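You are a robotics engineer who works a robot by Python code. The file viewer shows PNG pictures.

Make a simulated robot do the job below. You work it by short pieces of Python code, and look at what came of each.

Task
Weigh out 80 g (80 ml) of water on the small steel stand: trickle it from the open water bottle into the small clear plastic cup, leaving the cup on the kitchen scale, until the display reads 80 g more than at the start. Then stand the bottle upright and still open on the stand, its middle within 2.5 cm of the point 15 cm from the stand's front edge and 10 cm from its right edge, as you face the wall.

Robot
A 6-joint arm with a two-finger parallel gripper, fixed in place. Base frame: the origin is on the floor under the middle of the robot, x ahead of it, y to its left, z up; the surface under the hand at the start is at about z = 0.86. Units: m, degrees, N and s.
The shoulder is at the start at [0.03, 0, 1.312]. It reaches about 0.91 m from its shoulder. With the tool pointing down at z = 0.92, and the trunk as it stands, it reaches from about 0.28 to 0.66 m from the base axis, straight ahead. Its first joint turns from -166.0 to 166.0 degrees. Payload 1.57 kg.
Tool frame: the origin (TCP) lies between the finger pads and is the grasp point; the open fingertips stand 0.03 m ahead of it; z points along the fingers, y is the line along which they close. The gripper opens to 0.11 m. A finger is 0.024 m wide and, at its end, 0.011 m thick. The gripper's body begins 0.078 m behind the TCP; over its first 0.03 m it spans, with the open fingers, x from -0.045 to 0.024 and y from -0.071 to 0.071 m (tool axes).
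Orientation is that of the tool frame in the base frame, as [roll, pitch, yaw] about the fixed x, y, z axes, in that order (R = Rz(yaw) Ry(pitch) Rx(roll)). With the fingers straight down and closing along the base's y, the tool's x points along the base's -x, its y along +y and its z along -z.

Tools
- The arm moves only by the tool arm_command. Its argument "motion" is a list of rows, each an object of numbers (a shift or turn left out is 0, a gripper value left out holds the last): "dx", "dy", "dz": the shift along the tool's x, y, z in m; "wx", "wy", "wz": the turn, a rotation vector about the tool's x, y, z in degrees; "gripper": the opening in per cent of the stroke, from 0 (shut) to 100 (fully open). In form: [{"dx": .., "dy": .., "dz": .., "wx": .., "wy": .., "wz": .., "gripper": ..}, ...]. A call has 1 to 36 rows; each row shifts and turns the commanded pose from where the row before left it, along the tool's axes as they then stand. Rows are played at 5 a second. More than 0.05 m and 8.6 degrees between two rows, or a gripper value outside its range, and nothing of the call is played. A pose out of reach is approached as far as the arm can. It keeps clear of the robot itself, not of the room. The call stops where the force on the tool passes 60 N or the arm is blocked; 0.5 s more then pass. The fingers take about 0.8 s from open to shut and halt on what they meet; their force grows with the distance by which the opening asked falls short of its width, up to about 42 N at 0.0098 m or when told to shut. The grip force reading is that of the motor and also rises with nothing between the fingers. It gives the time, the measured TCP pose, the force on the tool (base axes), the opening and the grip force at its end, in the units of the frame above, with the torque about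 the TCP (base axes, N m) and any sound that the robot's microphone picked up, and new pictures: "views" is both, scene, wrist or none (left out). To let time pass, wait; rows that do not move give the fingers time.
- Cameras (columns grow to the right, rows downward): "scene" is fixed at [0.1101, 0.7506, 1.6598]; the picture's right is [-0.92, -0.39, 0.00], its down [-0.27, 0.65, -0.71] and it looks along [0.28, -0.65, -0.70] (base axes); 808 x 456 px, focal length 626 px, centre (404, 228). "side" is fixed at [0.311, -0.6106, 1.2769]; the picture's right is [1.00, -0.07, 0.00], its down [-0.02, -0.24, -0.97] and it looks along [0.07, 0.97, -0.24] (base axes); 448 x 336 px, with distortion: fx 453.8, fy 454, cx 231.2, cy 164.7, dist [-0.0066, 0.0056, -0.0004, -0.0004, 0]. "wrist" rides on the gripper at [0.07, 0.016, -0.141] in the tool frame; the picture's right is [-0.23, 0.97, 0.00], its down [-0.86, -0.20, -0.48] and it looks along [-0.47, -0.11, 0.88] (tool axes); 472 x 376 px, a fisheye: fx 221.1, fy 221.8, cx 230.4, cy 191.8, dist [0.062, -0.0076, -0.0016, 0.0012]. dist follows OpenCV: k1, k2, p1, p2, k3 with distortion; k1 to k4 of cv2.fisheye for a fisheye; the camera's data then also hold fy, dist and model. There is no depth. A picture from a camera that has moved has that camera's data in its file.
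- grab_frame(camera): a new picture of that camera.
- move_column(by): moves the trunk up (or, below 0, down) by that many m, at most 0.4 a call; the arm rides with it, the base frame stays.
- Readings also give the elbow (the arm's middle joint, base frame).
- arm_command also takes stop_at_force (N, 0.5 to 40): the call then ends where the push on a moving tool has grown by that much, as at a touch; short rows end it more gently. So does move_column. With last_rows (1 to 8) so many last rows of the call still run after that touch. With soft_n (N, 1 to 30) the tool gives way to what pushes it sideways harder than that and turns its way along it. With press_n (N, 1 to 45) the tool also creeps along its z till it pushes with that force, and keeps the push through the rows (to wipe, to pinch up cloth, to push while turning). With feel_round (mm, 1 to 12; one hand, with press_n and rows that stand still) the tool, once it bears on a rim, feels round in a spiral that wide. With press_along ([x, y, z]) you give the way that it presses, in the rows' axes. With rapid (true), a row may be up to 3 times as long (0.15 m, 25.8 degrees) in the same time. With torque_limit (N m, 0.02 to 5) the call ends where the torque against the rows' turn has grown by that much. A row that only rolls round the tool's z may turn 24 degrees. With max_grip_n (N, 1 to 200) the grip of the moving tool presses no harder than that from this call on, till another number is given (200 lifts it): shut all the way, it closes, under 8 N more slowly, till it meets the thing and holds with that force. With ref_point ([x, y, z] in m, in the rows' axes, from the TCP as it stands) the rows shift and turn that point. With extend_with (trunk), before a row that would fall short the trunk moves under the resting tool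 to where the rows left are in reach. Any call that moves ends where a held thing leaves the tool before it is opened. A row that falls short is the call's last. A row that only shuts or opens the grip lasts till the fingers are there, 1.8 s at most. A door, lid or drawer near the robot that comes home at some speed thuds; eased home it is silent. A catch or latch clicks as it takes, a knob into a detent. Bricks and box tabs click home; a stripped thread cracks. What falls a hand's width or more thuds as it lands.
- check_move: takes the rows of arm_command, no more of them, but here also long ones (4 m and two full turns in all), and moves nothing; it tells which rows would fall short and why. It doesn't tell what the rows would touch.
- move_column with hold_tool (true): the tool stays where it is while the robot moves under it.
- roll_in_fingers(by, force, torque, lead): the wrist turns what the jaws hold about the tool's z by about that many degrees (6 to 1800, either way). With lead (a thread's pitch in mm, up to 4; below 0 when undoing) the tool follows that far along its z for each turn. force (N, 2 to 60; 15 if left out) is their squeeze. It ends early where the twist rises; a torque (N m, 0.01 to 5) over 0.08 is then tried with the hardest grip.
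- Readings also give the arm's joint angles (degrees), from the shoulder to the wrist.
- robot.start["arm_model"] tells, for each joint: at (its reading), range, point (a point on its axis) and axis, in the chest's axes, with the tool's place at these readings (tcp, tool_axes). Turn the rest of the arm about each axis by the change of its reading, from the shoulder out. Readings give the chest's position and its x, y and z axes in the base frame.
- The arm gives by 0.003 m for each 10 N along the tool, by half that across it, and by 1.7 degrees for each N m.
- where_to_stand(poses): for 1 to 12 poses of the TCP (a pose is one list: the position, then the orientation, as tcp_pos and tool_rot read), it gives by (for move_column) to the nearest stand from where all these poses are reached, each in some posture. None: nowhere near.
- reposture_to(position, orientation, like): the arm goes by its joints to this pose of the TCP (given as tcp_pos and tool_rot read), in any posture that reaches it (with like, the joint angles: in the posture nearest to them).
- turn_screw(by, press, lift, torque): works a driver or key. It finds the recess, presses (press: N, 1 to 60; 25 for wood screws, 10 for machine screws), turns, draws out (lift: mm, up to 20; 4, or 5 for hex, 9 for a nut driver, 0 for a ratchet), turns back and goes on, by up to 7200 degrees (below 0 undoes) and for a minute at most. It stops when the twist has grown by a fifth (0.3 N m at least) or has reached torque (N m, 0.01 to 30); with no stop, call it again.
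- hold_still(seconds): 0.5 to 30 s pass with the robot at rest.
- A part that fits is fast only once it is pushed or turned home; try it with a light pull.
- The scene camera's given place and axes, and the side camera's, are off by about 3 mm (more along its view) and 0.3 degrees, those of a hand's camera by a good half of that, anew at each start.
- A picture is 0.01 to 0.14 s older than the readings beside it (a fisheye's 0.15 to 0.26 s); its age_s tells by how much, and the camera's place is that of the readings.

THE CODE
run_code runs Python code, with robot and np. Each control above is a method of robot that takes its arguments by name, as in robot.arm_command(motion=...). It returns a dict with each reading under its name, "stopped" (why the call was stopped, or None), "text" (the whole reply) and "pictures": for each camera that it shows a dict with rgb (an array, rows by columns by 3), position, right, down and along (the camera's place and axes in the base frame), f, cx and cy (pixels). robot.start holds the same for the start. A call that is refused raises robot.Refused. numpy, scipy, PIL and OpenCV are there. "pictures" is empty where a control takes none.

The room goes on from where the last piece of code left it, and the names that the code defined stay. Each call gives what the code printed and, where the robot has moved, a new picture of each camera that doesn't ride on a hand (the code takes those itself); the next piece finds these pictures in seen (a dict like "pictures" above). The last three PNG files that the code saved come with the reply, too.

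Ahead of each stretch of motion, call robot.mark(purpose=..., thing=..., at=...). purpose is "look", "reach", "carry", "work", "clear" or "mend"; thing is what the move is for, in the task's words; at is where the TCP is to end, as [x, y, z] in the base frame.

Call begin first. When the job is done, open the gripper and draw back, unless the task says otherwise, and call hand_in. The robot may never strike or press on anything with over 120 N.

Request:
begin()

```text
The code runs in /workdir/runs/start0.
clock: 0.0
tcp_pos: [0.5152, 0.1679, 1.2249]
tool_rot: [179.9, 0.0, 179.9]
ft_force: [-0.5, -0.9, -0.1]
wrist_torque: [0.02, 0.0, 0.0]
gripper_width: 0.1103
finger_force: 0.1
joint angles: [-19.2, 32.5, 0.0, 84.6, -20.7, 74.1, -1.5]
elbow: [0.2356, 0.0709, 1.5804]
trunk travel left (down, up): [-0.305, 0.285]
chest position: [0.0001, 0.0011, 1.3122]
chest axes: [[1.0, 0.0004, 0.0], [-0.0004, 1.0, 0.0], [0.0, 0.0, 1.0]]
at 0 s; pictures: scene, side
```

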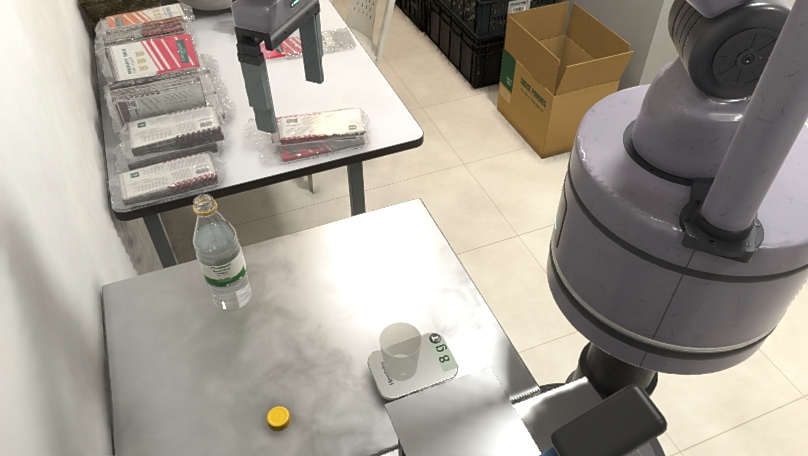

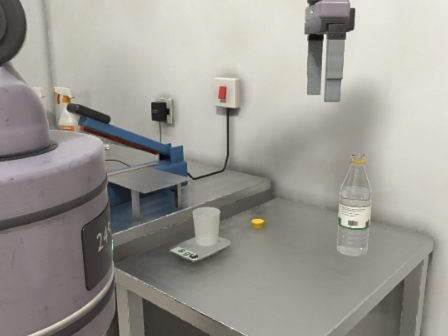

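```python
import cv2, pprint
from PIL import Image
print(robot.start.keys())
pprint.pprint(robot.start['arm_model'])
print(robot.start['text'])
P={}
for c in ['scene','side','wrist']:
    r=robot.grab_frame(camera=c)
    P[c]=r['pictures'][c]
    print(c,{k:v for k,v in P[c].items() if k!='rgb'})
    im=Image.fromarray(P[c]['rgb']); im.resize((im.width*2,im.height*2),Image.LANCZOS).save(c+'0.png')
```

```text
dict_keys(['stopped', 'text', 'clock', 'tcp_pos', 'tool_rot', 'ft_force', 'wrist_torque', 'gripper_width', 'finger_force', 'joint angles', 'elbow', 'trunk travel left (down, up)', 'chest position', 'chest axes', 'pictures', 'arm_model'])
{'at': [-19.22, 32.54, 0.0, 84.59, -20.67, 74.06, -1.47],
 'axis': [[0.0, 0.0, -1.0],
          [-0.3292, 0.9442, 0.0],
          [0.0, 0.0, 0.0],
          [-0.3292, 0.9442, 0.0],
          [0.8403, 0.293, -0.456],
          [0.0219, 0.8657, -0.5001],
          [0.0, 0.0, -1.0]],
 'point': [[0.03, 0.0, -0.1619],
           [0.03, 0.0, 0.0],
           [0.0823, 0.0182, 0.0868],
           [0.2334, 0.0709, 0.2697],
           [0.3343, 0.1061, 0.2559],
           [0.5153, 0.1692, 0.1577],
           [0.5153, 0.1692, 0.0877]],
 'range': [[-164.0, 164.0],
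           [-84.0, 118.0],
           [0.0, 0.0],
           [2.0, 147.0],
           [-164.0, 164.0],
           [-164.0, 164.0],
           [-172.0, 172.0]],
 'slides': [False, False, False, False, False, False, False],
 'tcp': [0.5153, 0.1692, -0.0853],
 'tool_axes': [[-1.0, -0.0003, 0.0], [-0.0003, 1.0, 0.0], [0.0, 0.0, -1.0]]}
clock: 0.0
tcp_pos: [0.5152, 0.1679, 1.2249]
tool_rot: [179.9, 0.0, 179.9]
ft_force: [-0.5, -0.9, -0.1]
wrist_torque: [0.02, 0.0, 0.0]
gripper_width: 0.1103
finger_force: 0.1
joint angles: [-19.2, 32.5, 0.0, 84.6, -20.7, 74.1, -1.5]
elbow: [0.2356, 0.0709, 1.5804]
trunk travel left (down, up): [-0.305, 0.285]
chest position: [0.0001, 0.0011, 1.3122]
chest axes: [[1.0, 0.0004, 0.0], [-0.0004, 1.0, 0.0], [0.0, 0.0, 1.0]]
scene {'position': array([0.1101, 0.7506, 1.6598]), 'right': array([-0.9206, -0.3905,  0.    ]), 'down': array([-0.2748,  0.6479, -0.7104]), 'along': array([ 0.2774, -0.654 , -0.7038]), 'f': 626.4, 'cx': 404.0, 'cy': 228.0, 'age_s': 0.108}
side {'position': array([ 0.311 , -0.6106,  1.2769]), 'right': array([ 0.9977, -0.0673,  0.    ]), 'down': array([-0.0163, -0.2423, -0.9701]), 'along': array([ 0.0652,  0.9679, -0.2429]), 'f': 453.8, 'cx': 231.2, 'cy': 164.7, 'fy': 454.0, 'dist': array([-0.0066,  0.0056, -0.0004, -0.0004,  0.    ]), 'model': 'radial', 'age_s': 0.096}
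wrist {'position': array([0.4455, 0.1836, 1.3683]), 'right': array([2.266e-01, 9.740e-01, 2.000e-04]), 'down': array([ 0.855 , -0.1991,  0.479 ]), 'along': array([ 0.4666, -0.1084, -0.8778]), 'f': 221.1, 'cx': 230.4, 'cy': 191.8, 'fy': 221.8, 'dist': array([ 0.062 , -0.0076, -0.0016,  0.0012]), 'model': 'fisheye', 'age_s': 0.205}
at 0 s; pictures: scene0.png, side0.png, wrist0.png
```

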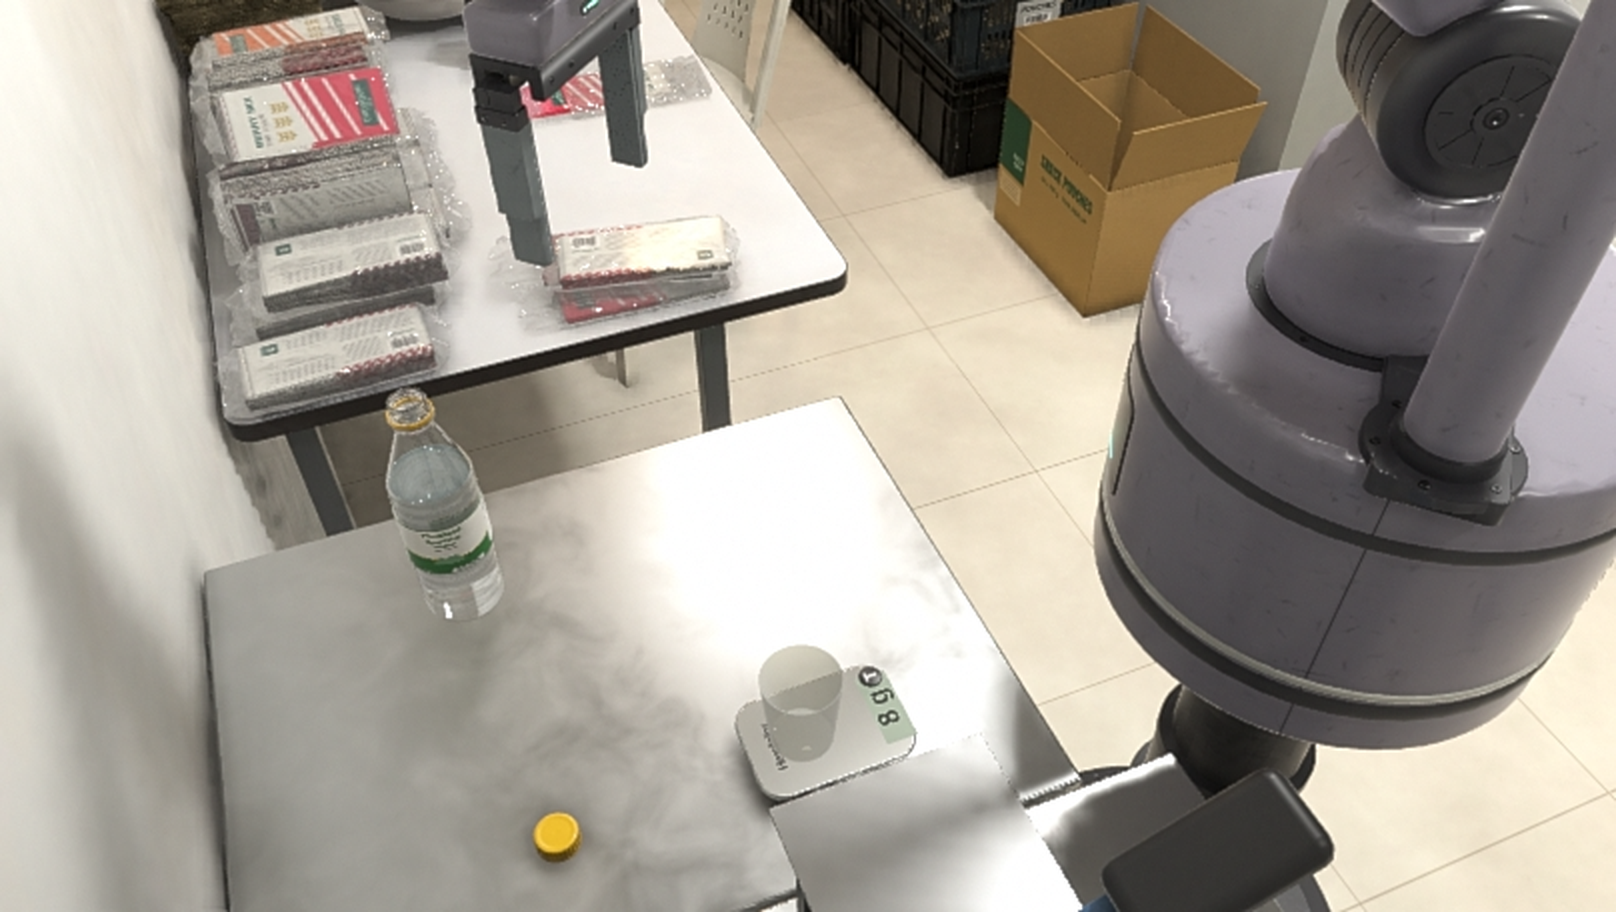

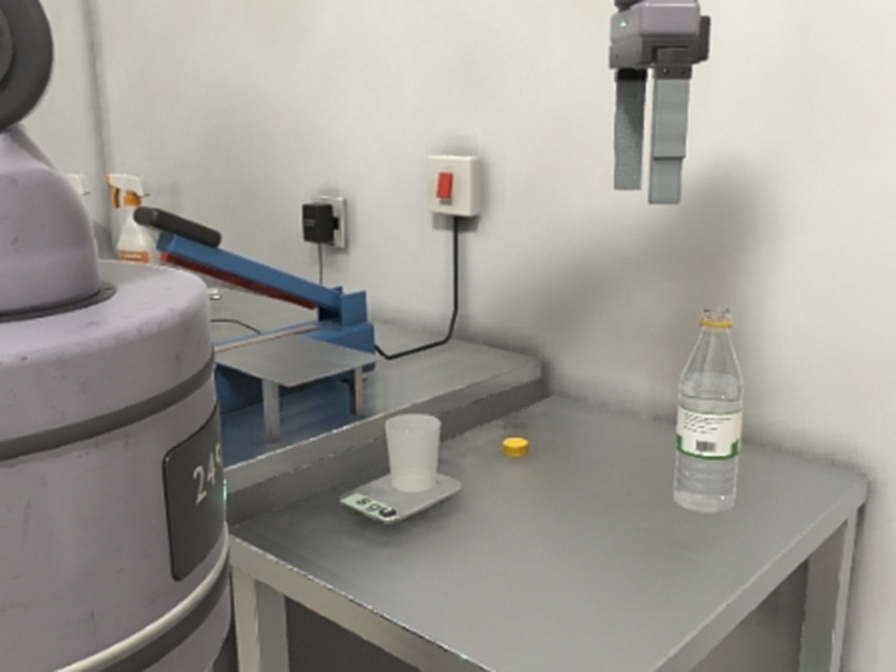

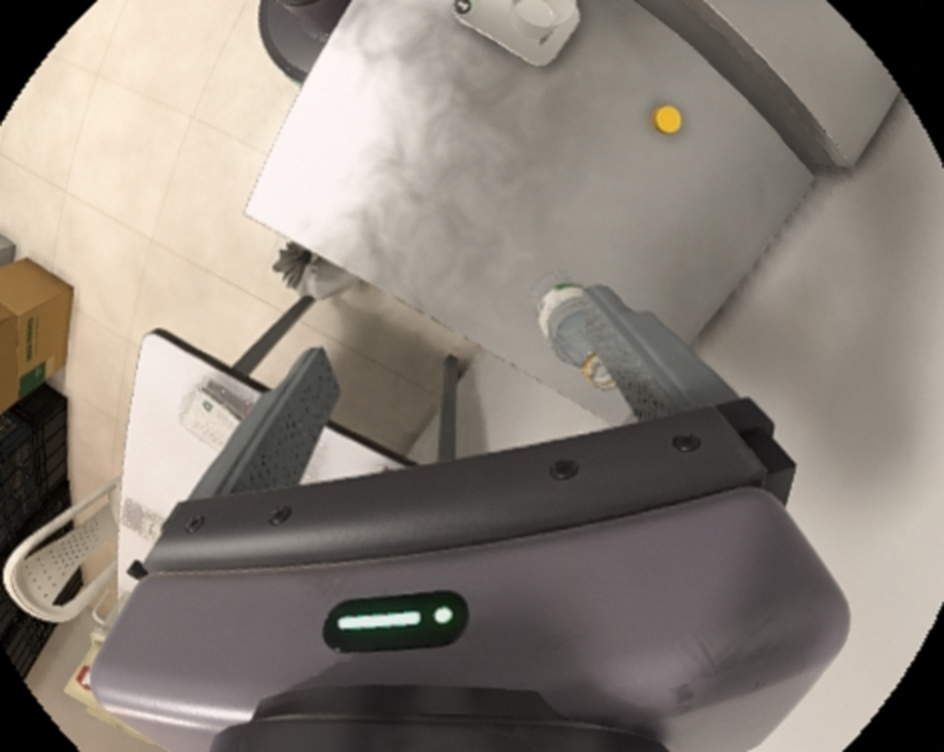

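```python
from scipy.spatial.transform import Rotation as Rot
np.set_printoptions(precision=4,suppress=True)
def KK(p): return np.array([[p['f'],0,p['cx']],[0,p.get('fy',p['f']),p['cy']],[0,0,1.]])
def RR(p): return np.array([p['right'],p['down'],p['along']]).T
def ray(p,u,v):
    pt=np.array([[[u,v]]],float)
    if p.get('model')=='fisheye': n=cv2.fisheye.undistortPoints(pt,KK(p),np.array(p['dist'],float))[0,0]
    elif p.get('model')=='radial': n=cv2.undistortPoints(pt,KK(p),np.array(p['dist'],float))[0,0]
    else: n=[(u-p['cx'])/p['f'],(v-p['cy'])/p['f']]
    d=RR(p)@np.array([n[0],n[1],1]); return np.array(p['position']),d/np.linalg.norm(d)
def proj(p,X):
    X=np.atleast_2d(X).astype(float); c=(X-p['position'])@RR(p)
    if p.get('model')=='fisheye': return cv2.fisheye.projectPoints(c[:,None,:],np.zeros(3),np.zeros(3),KK(p),np.array(p['dist'],float))[0][:,0]
    return cv2.projectPoints(c[:,None,:],np.zeros(3),np.zeros(3),KK(p),np.array(p.get('dist',np.zeros(5)),float))[0][:,0]
def onz(p,u,v,z):
    o,d=ray(p,u,v); return o+d*(z-o[2])/d[2]
def tri(*obs):
    A=np.zeros((3,3));b=np.zeros(3);rs=[ray(*o) for o in obs]
    for o,d in rs:
        M=np.eye(3)-np.outer(d,d);A+=M;b+=M@o
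    X=np.linalg.solve(A,b); return X,[round(float(np.linalg.norm(np.cross(X-o,d))),4) for o,d in rs]
def crop(p,box,s,name=None,pts=None,grid=True):
    rgb=p['rgb'] if isinstance(p,dict) else p
    x0,y0,x1,y1=box
    im=cv2.resize(np.ascontiguousarray(rgb[y0:y1,x0:x1]),None,fx=s,fy=s,interpolation=cv2.INTER_CUBIC)
    if grid:
        for x in range((x0+9)//10*10,x1,10):
            X=int((x-x0+.5)*s); cv2.line(im,(X,0),(X,8),(255,0,0),1); cv2.putText(im,str(x),(X-12,20),0,0.38,(255,0,0),1)
        for y in range((y0+9)//10*10,y1,10):
            Y=int((y-y0+.5)*s); cv2.line(im,(0,Y),(8,Y),(255,0,0),1); cv2.putText(im,str(y),(10,Y+4),0,0.38,(255,0,0),1)
    if pts is not None:
        for u,v in pts: cv2.circle(im,(int((u-x0+.5)*s),int((v-y0+.5)*s)),1,(255,0,255),-1)
    if name: Image.fromarray(im).save(name)
    return im
def avg(c,n=8):
    ps=[robot.grab_frame(camera=c)['pictures'][c] for i in range(n)]
    p=dict(ps[0]); p['rgb']=np.mean([q['rgb'] for q in ps],0).round().astype(np.uint8); return p
P={c:avg(c) for c in ['scene','side','wrist']}
crop(P['scene'],(170,180,280,320),7,'a.png')
crop(P['side'],(315,140,395,270),8,'b.png')
crop(P['scene'],(355,305,475,415),8,'c.png')
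```

```text
at 0 s; pictures: a.png, b.png, c.png
```

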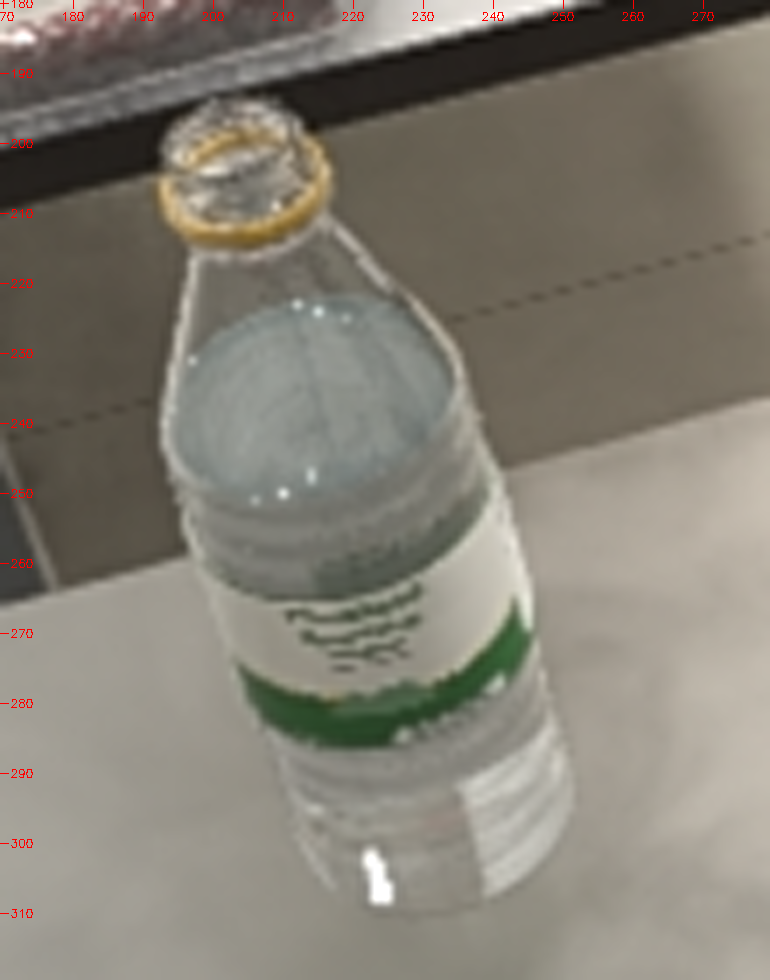

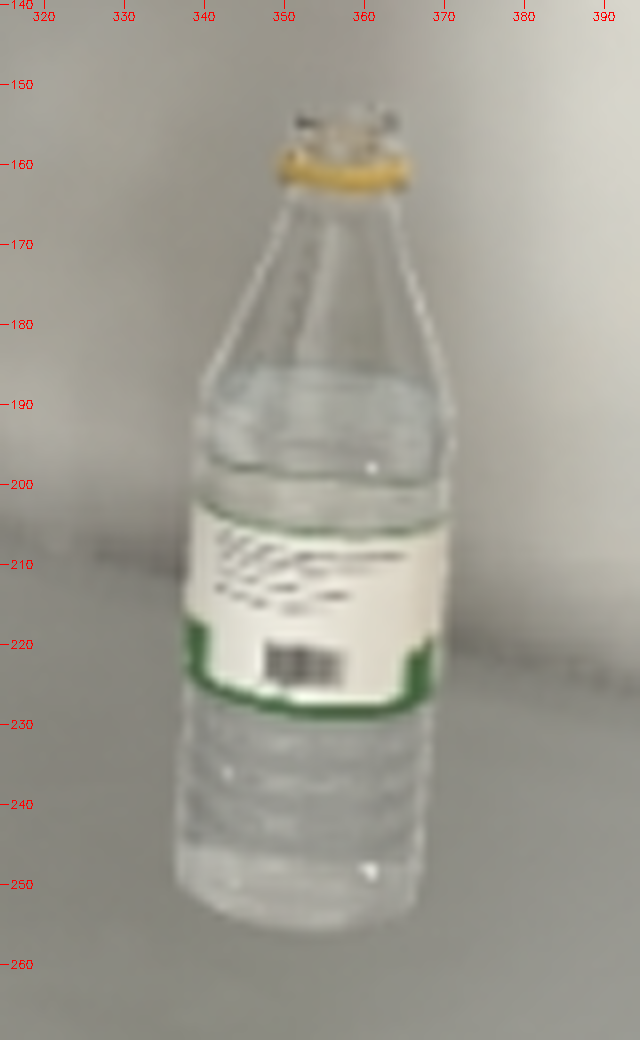

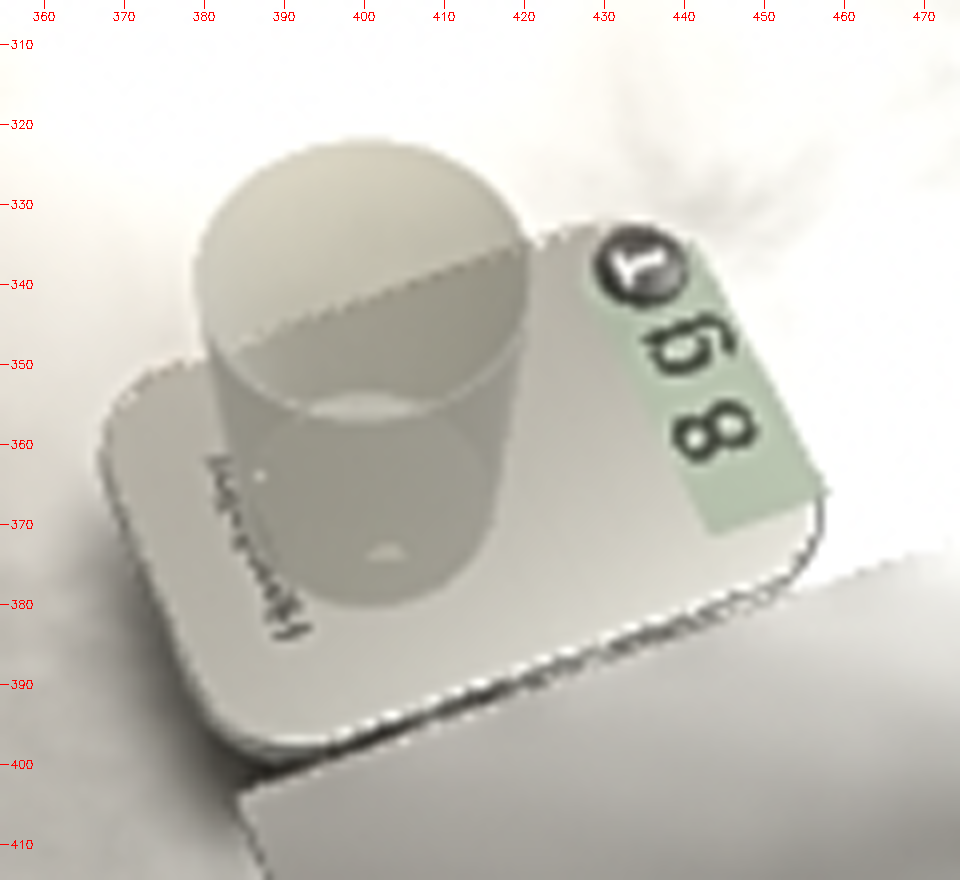

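```python
crop(P['side'],(160,190,280,275),9,'a.png')
crop(P['side'],(100,160,448,336),4,'b.png')
crop(P['wrist'],(100,0,440,230),4,'c.png')
S,D,W=P['scene'],P['side'],P['wrist']
print('ring',tri((S,204.6,206.2),(D,357.5,160.7)))
print('mouth',tri((S,202.8,199.5),(D,357.8,154.8)))
print('cap',tri((S,278,416),(D,257.4,221.3),(W,334,59.5)))
print('corner back right',tri((S,102,286),(D,434,238)))
print('corner front right',tri((S,419.3,198),(W,122,106)))
```

```text
ring (array([0.6244, 0.2621, 1.0606]), [0.0019, 0.0019])
mouth (array([0.6242, 0.2617, 1.073 ]), [0.0018, 0.0018])
cap (array([0.4404, 0.4212, 0.872 ]), [0.0038, 0.0049, 0.0023])
corner back right (array([0.8395, 0.3263, 0.8578]), [0.0032, 0.0032])
corner front right (array([ 0.4311, -0.0786,  0.8592]), [0.001, 0.001])
at 0 s; pictures: a.png, b.png, c.png
```

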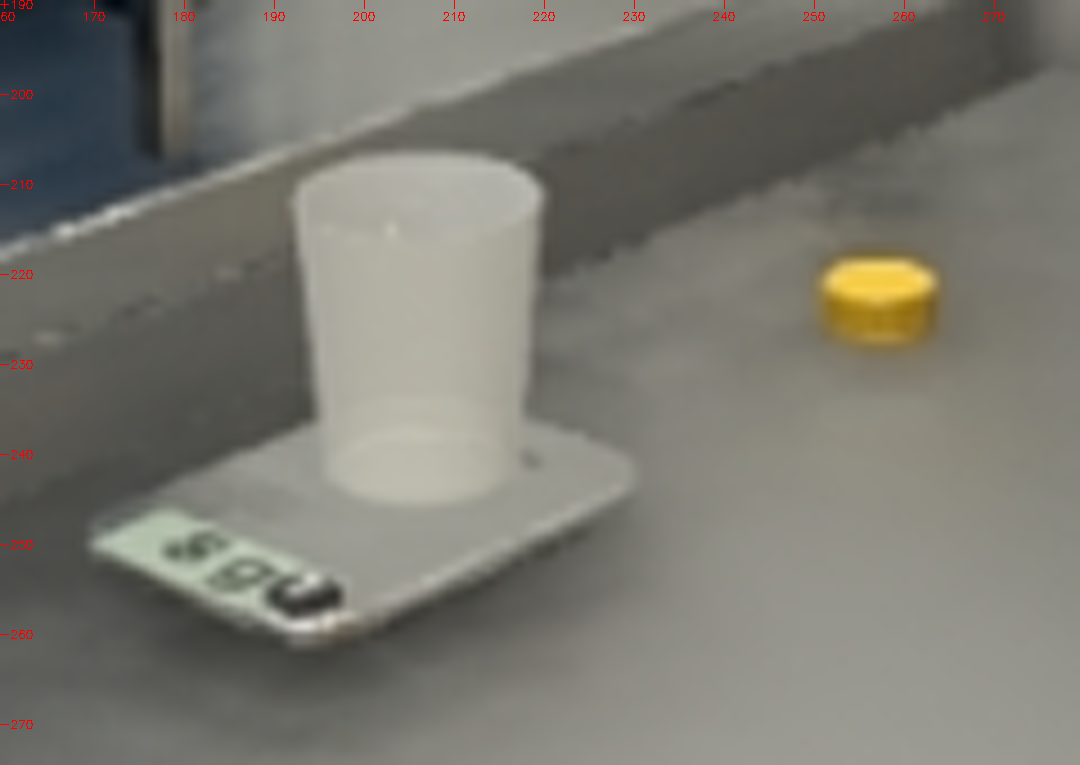

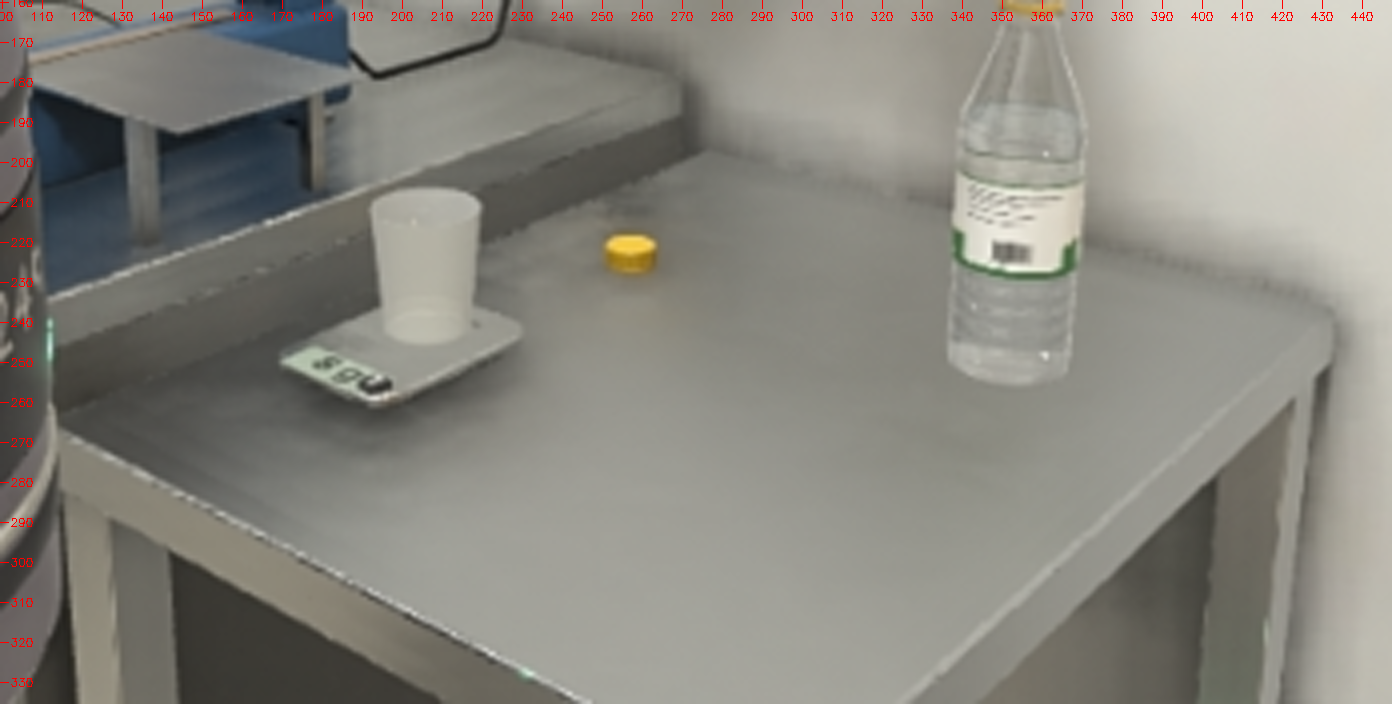

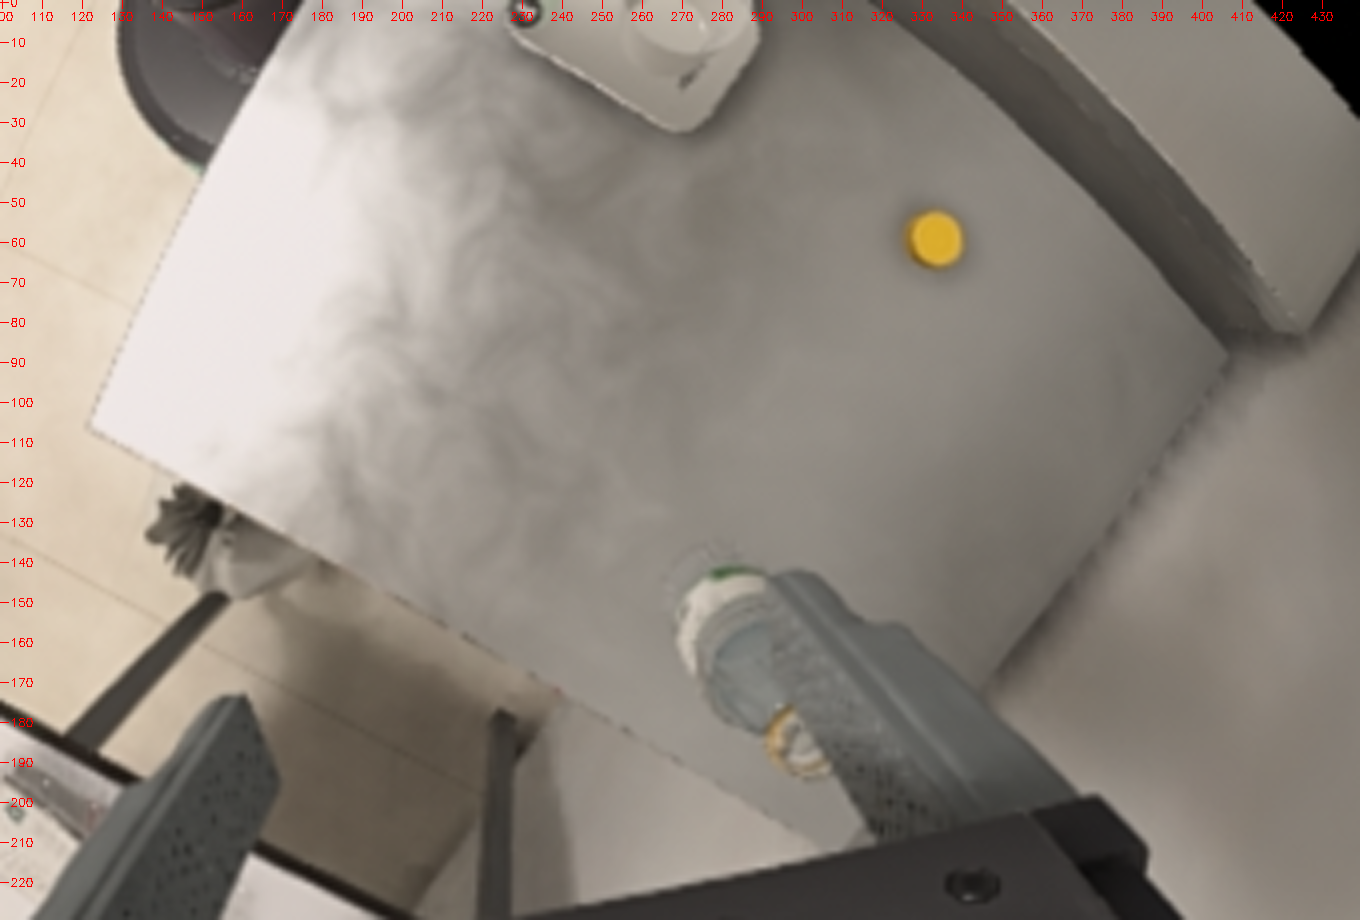

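```python
a=crop(S,(235,50,345,145),8); b=crop(D,(290,60,360,110),8)
im=np.zeros((760,880+560,3),np.uint8); im[:,:880]=a; im[:400,880:]=b
Image.fromarray(im).save('a.png')
ims=[crop(S,(400,180,440,220),10),crop(S,(85,268,125,308),10),crop(S,(515,370,555,410),10),crop(S,(258,398,298,438),10)]
ims2=[crop(W,(102,86,142,126),10),crop(W,(387,68,427,108),10),crop(W,(280,165,320,205),10),crop(W,(314,40,354,80),10)]
ims3=[crop(D,(408,220,448,260),10),crop(D,(257,177,297,217),10),crop(D,(95,246,135,286),10),crop(D,(168,160,208,200),10)]
Image.fromarray(np.vstack([np.hstack(ims),np.hstack(ims2),np.hstack(ims3)])).save('b.png')
R0=Rot.from_euler('xyz',robot.start['tool_rot'],degrees=True).as_matrix(); p0=np.array(robot.start['tcp_pos'])
for sy in (1,-1):
  for yy in (0.0551,0.0661):
    for sx in (1,-1):
        X=p0+R0@np.array([sx*.012,sy*yy,.03]); print(X,proj(S,X),proj(D,X),proj(W,X))
```

```text
[0.5033 0.2231 1.195 ] [[278.9313 132.0693]] [[304.5613  96.7334]] [[293.1788 141.1138]]
[0.5273 0.223  1.195 ] [[262.4397 127.6182]] [[317.3394  96.6547]] [[296.1828 167.5316]]
[0.5033 0.2341 1.195 ] [[274.2769 136.9291]] [[303.2583  96.1507]] [[305.8697 138.7294]]
[0.5273 0.234  1.195 ] [[257.673  132.3954]] [[315.8792  96.0741]] [[308.2364 165.1369]]
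[0.5031 0.1129 1.1948] [[321.2241  87.91  ]] [[319.7026 103.5045]] [[166.0084 168.9403]]
[0.5271 0.1128 1.1948] [[305.7873  84.1756]] [[334.3004 103.4   ]] [[175.0154 192.633 ]]
[0.5031 0.1019 1.1948] [[325.0564  83.9086]] [[321.4592 104.2901]] [[154.7847 171.7424]]
[0.5271 0.1018 1.1948] [[309.7182  80.2361]] [[336.2674 104.1823]] [[164.164  194.9721]]
at 0 s; pictures: a.png, b.png
```

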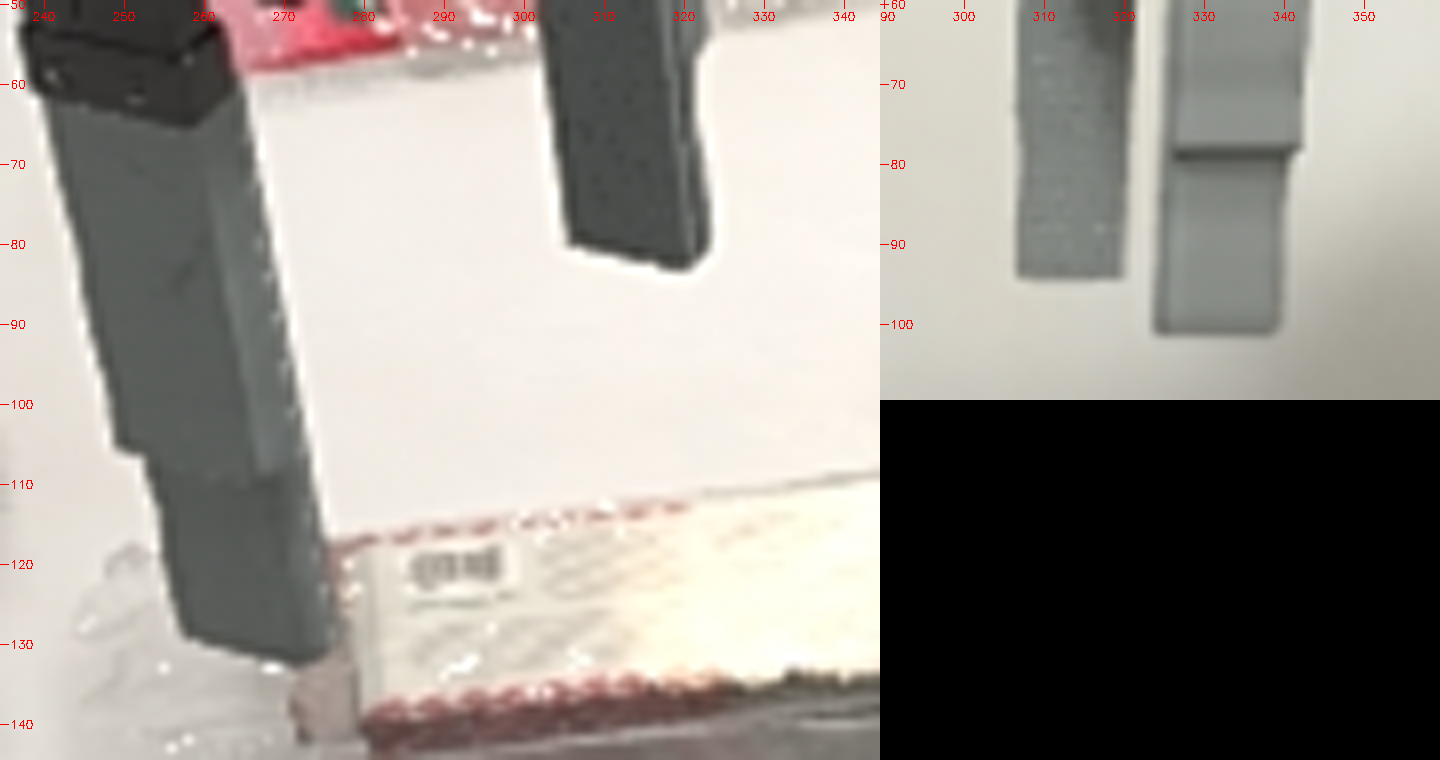

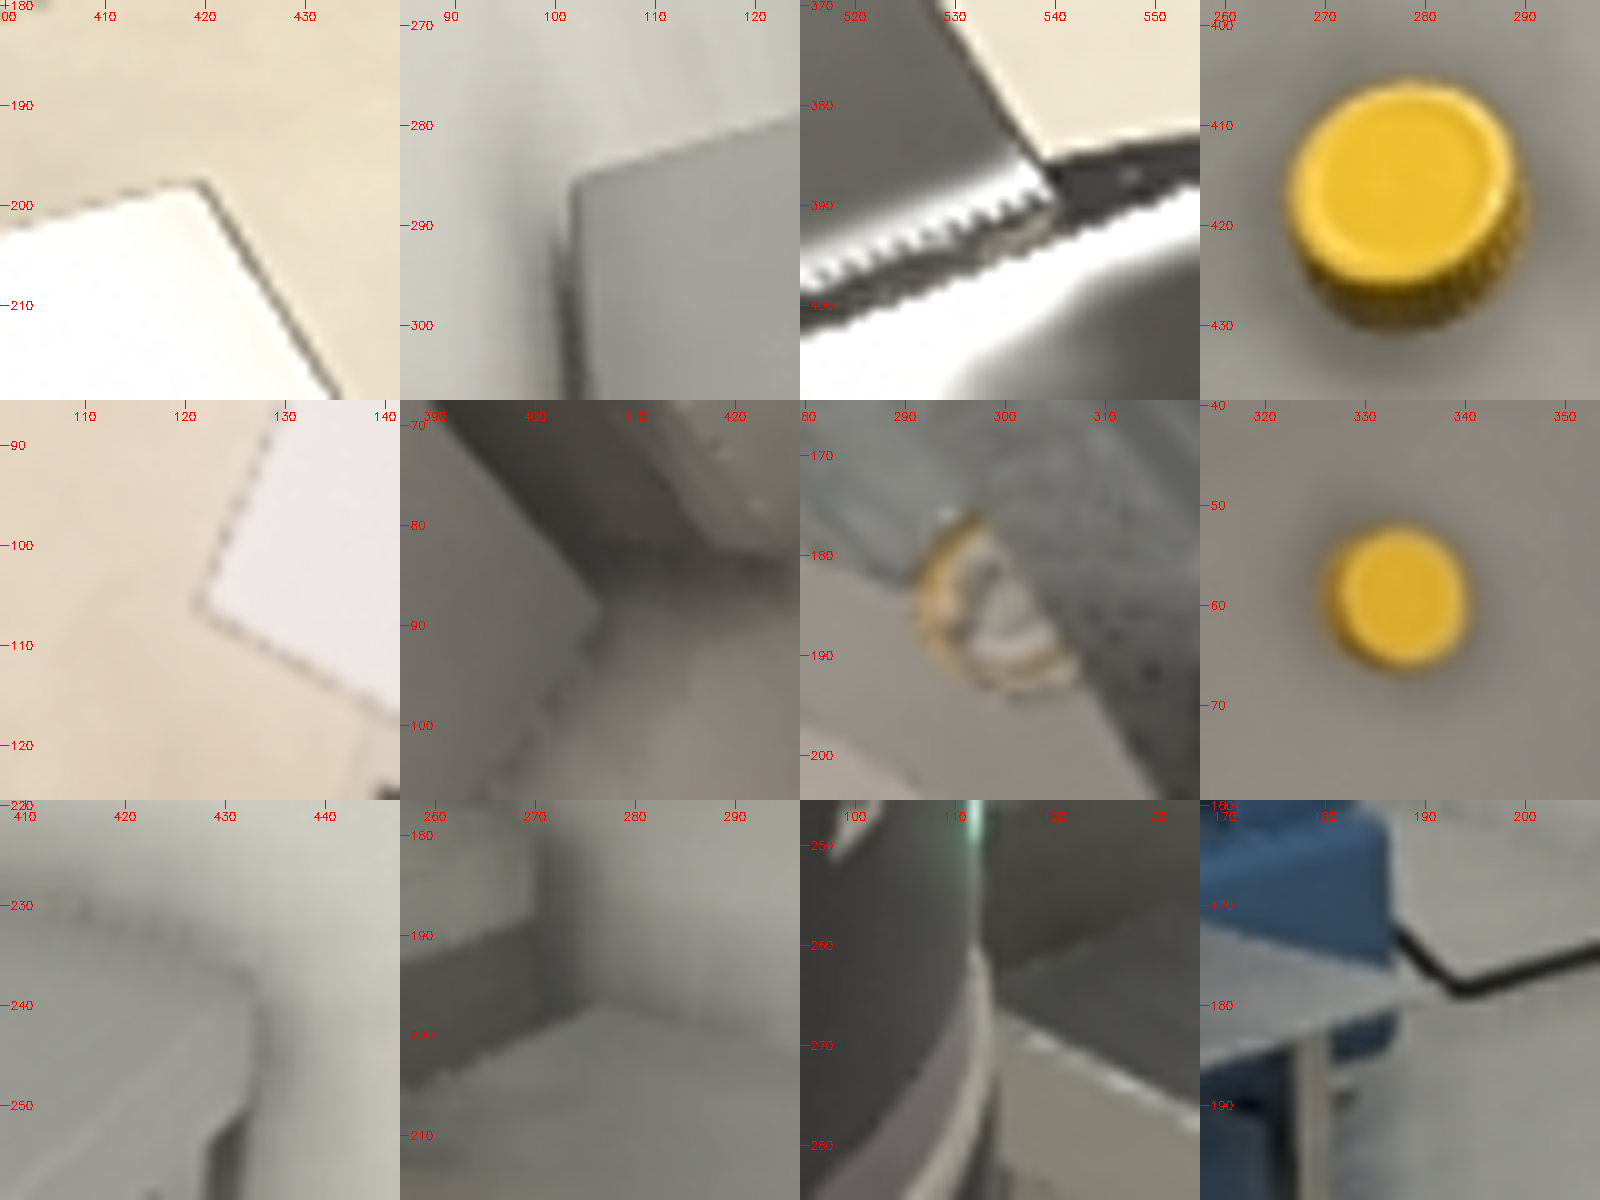

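```python
from scipy.optimize import least_squares
def adj(p,d):
    q=dict(p); Rm=Rot.from_rotvec(d[3:6]).as_matrix()
    q['position']=np.array(p['position'])+d[:3]
    for k in ('right','down','along'): q[k]=Rm@np.array(p[k])
    return q
obs={'cap':{'S':(277.8,415.7),'D':(257.3,220.7),'W':(333.8,59.2)},
'ring':{'S':(204.6,206.2),'D':(357.5,160.7),'W':(301.2,184.5)},
'FR':{'S':(419.8,197.6),'W':(121.2,106.3)},
'BR':{'S':(102,285.6),'D':(433.5,238.3)},
'BL':{'D':(276,197),'W':(407,88.3)},
'FL':{'S':(540.5,389.5),'D':(111,265)},
'tare':{'S':(434.5,337.5),'D':(193.3,255.0),'W':(231,2.7)},
'rim':{'S':(399.7,339.2),'D':(206,211.2)},
'cupb':{'S':(400.7,367),'D':(206,241.5)},
'tray1':{'S':(384.2,403.8),'D':(189.5,179.3)},
'f1i':{'D':(313.4,94.4)},'f1o':{'S':(264.8,131)},'f2i':{'S':(313,81.7)},'f2o':{'D':(331.8,101.3)}}
fk={'f1i':.0551,'f1o':.064,'f2i':-.0551,'f2o':-.064}
free=[k for k in obs if k not in fk]
C0={'S':S,'D':D,'W':W}
X0=np.array([tri(*[(C0[c],*uv) for c,uv in obs[k].items()])[0] for k in free])
def unpack(x):
    C={c:adj(C0[c],x[6*i:6*i+6]) for i,c in enumerate('SDW')}
    X=dict(zip(free,x[19:].reshape(-1,3)))
    for k,y in fk.items(): X[k]=p0+R0@np.array([0,y,.03+x[18]])
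    return C,X
def res(x):
    C,X=unpack(x); r=[]
    for k in obs:
        for c,uv in obs[k].items(): r+=list((proj(C[c],X[k])[0]-uv)/(1.5 if k=='FL' else .6))
    for i,s in enumerate((1,1,.6)): r+=list(x[6*i:6*i+3]/(.003*s))+list(x[6*i+3:6*i+6]/np.radians(.3*s))
    r.append(x[18]/.002)
    zs=[X[k][2] for k in ('FR','BR','BL','FL')]; r+=list((zs-np.mean(zs))/.001)
    r+=list((X['rim']-X['cupb'])[:2]/.001)
    return np.array(r)
sol=least_squares(res,np.r_[np.zeros(19),X0.ravel()],x_scale=.003)
C,X=unpack(sol.x); dS,dD,dW=sol.x[:6],sol.x[6:12],sol.x[12:18]
print(sol.cost,sol.x[:19]); pprint.pprint(X); print(res(sol.x).round(1))
u=(X['BR']-X['FR']); v=X['FL']-X['FR']; print(np.linalg.norm(u),np.degrees(np.arctan2(u[1],u[0])),np.linalg.norm(v),np.degrees(np.arctan2(v[1],v[0])))
def circ(c,r,n=48,R=np.eye(3)):
    t=np.linspace(0,2*np.pi,n,endpoint=False); return np.array(c)+np.c_[r*np.cos(t),r*np.sin(t),0*t]@R.T
zt=np.mean([X[k][2] for k in ('FR','BR','BL','FL')]); print(zt)
bx=X['ring'][:2]
pts=np.vstack([circ([*bx,zt+h],r) for h,r in [(0.003,.03),(.14,.032),(.201,.016),(.214,.0135)]])
cp=np.vstack([circ(X['rim'],.029),circ(X['cupb'],.023)])
a=crop(C['S'],(170,180,280,320),7,pts=proj(C['S'],pts)); b=crop(C['D'],(315,135,395,275),7,pts=proj(C['D'],pts))
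Image.fromarray(np.hstack([a,b])).save('a.png')
a=crop(C['S'],(365,310,445,390),8,pts=proj(C['S'],cp)); b=crop(C['D'],(165,185,245,265),8,pts=proj(C['D'],cp))
Image.fromarray(np.hstack([a,b])).save('b.png')
```

```text
15.356162372330306 [-0.001  -0.0038 -0.004   0.0039 -0.0031 -0.     -0.0034 -0.0013  0.0001
 -0.0034  0.0018  0.002  -0.001   0.0019  0.0002  0.0028  0.001   0.0003
 -0.0015]
{'BL': array([0.5215, 0.6449, 0.8559]),
 'BR': array([0.8364, 0.3267, 0.8553]),
 'FL': array([0.1181, 0.2362, 0.856 ]),
 'FR': array([ 0.4304, -0.0786,  0.8558]),
 'cap': array([0.4376, 0.4233, 0.8705]),
 'cupb': array([0.3116, 0.2918, 0.878 ]),
 'f1i': array([0.5153, 0.223 , 1.1965]),
 'f1o': array([0.5153, 0.2319, 1.1965]),
 'f2i': array([0.5151, 0.1128, 1.1963]),
 'f2o': array([0.5151, 0.1039, 1.1963]),
 'rim': array([0.312 , 0.2919, 0.9466]),
 'ring': array([0.6217, 0.2628, 1.0578]),
 'tare': array([0.285 , 0.2254, 0.8787]),
 'tray1': array([0.2804, 0.4082, 0.9849])}
[-0.1 -0.2 -0.8  0.4  0.3  0.4 -0.1 -0.3  0.3  0.1  0.1 -0.5 -0.   0.1
 -0.1  0.1  0.1 -0.1  0.1 -0.6  0.2  0.5  0.2 -0.2 -0.6  0.1 -0.7  0.5
 -0.6 -0.3 -0.8  0.3  0.2 -0.2 -0.2 -0.2 -0.9  0.2 -0.6 -0.1 -0.4  0.1
  1.3  0.5  2.7 -0.7  0.4 -0.5  1.1 -0.8 -0.8  1.3 -0.6  0.1 -0.3 -1.3
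 -1.3  0.7 -0.6 -0.  -1.1 -0.4  0.  -0.6  0.3  0.4 -0.5  1.1  0.1  0.9
  0.3  0.1 -0.8  0.1 -0.4  0.2  0.2  0.4  0.1]
0.5736747393159966 44.95004073663899 0.4433780852348866 134.78189348171358
0.8557542706806561
at 0 s; pictures: a.png, b.png
```

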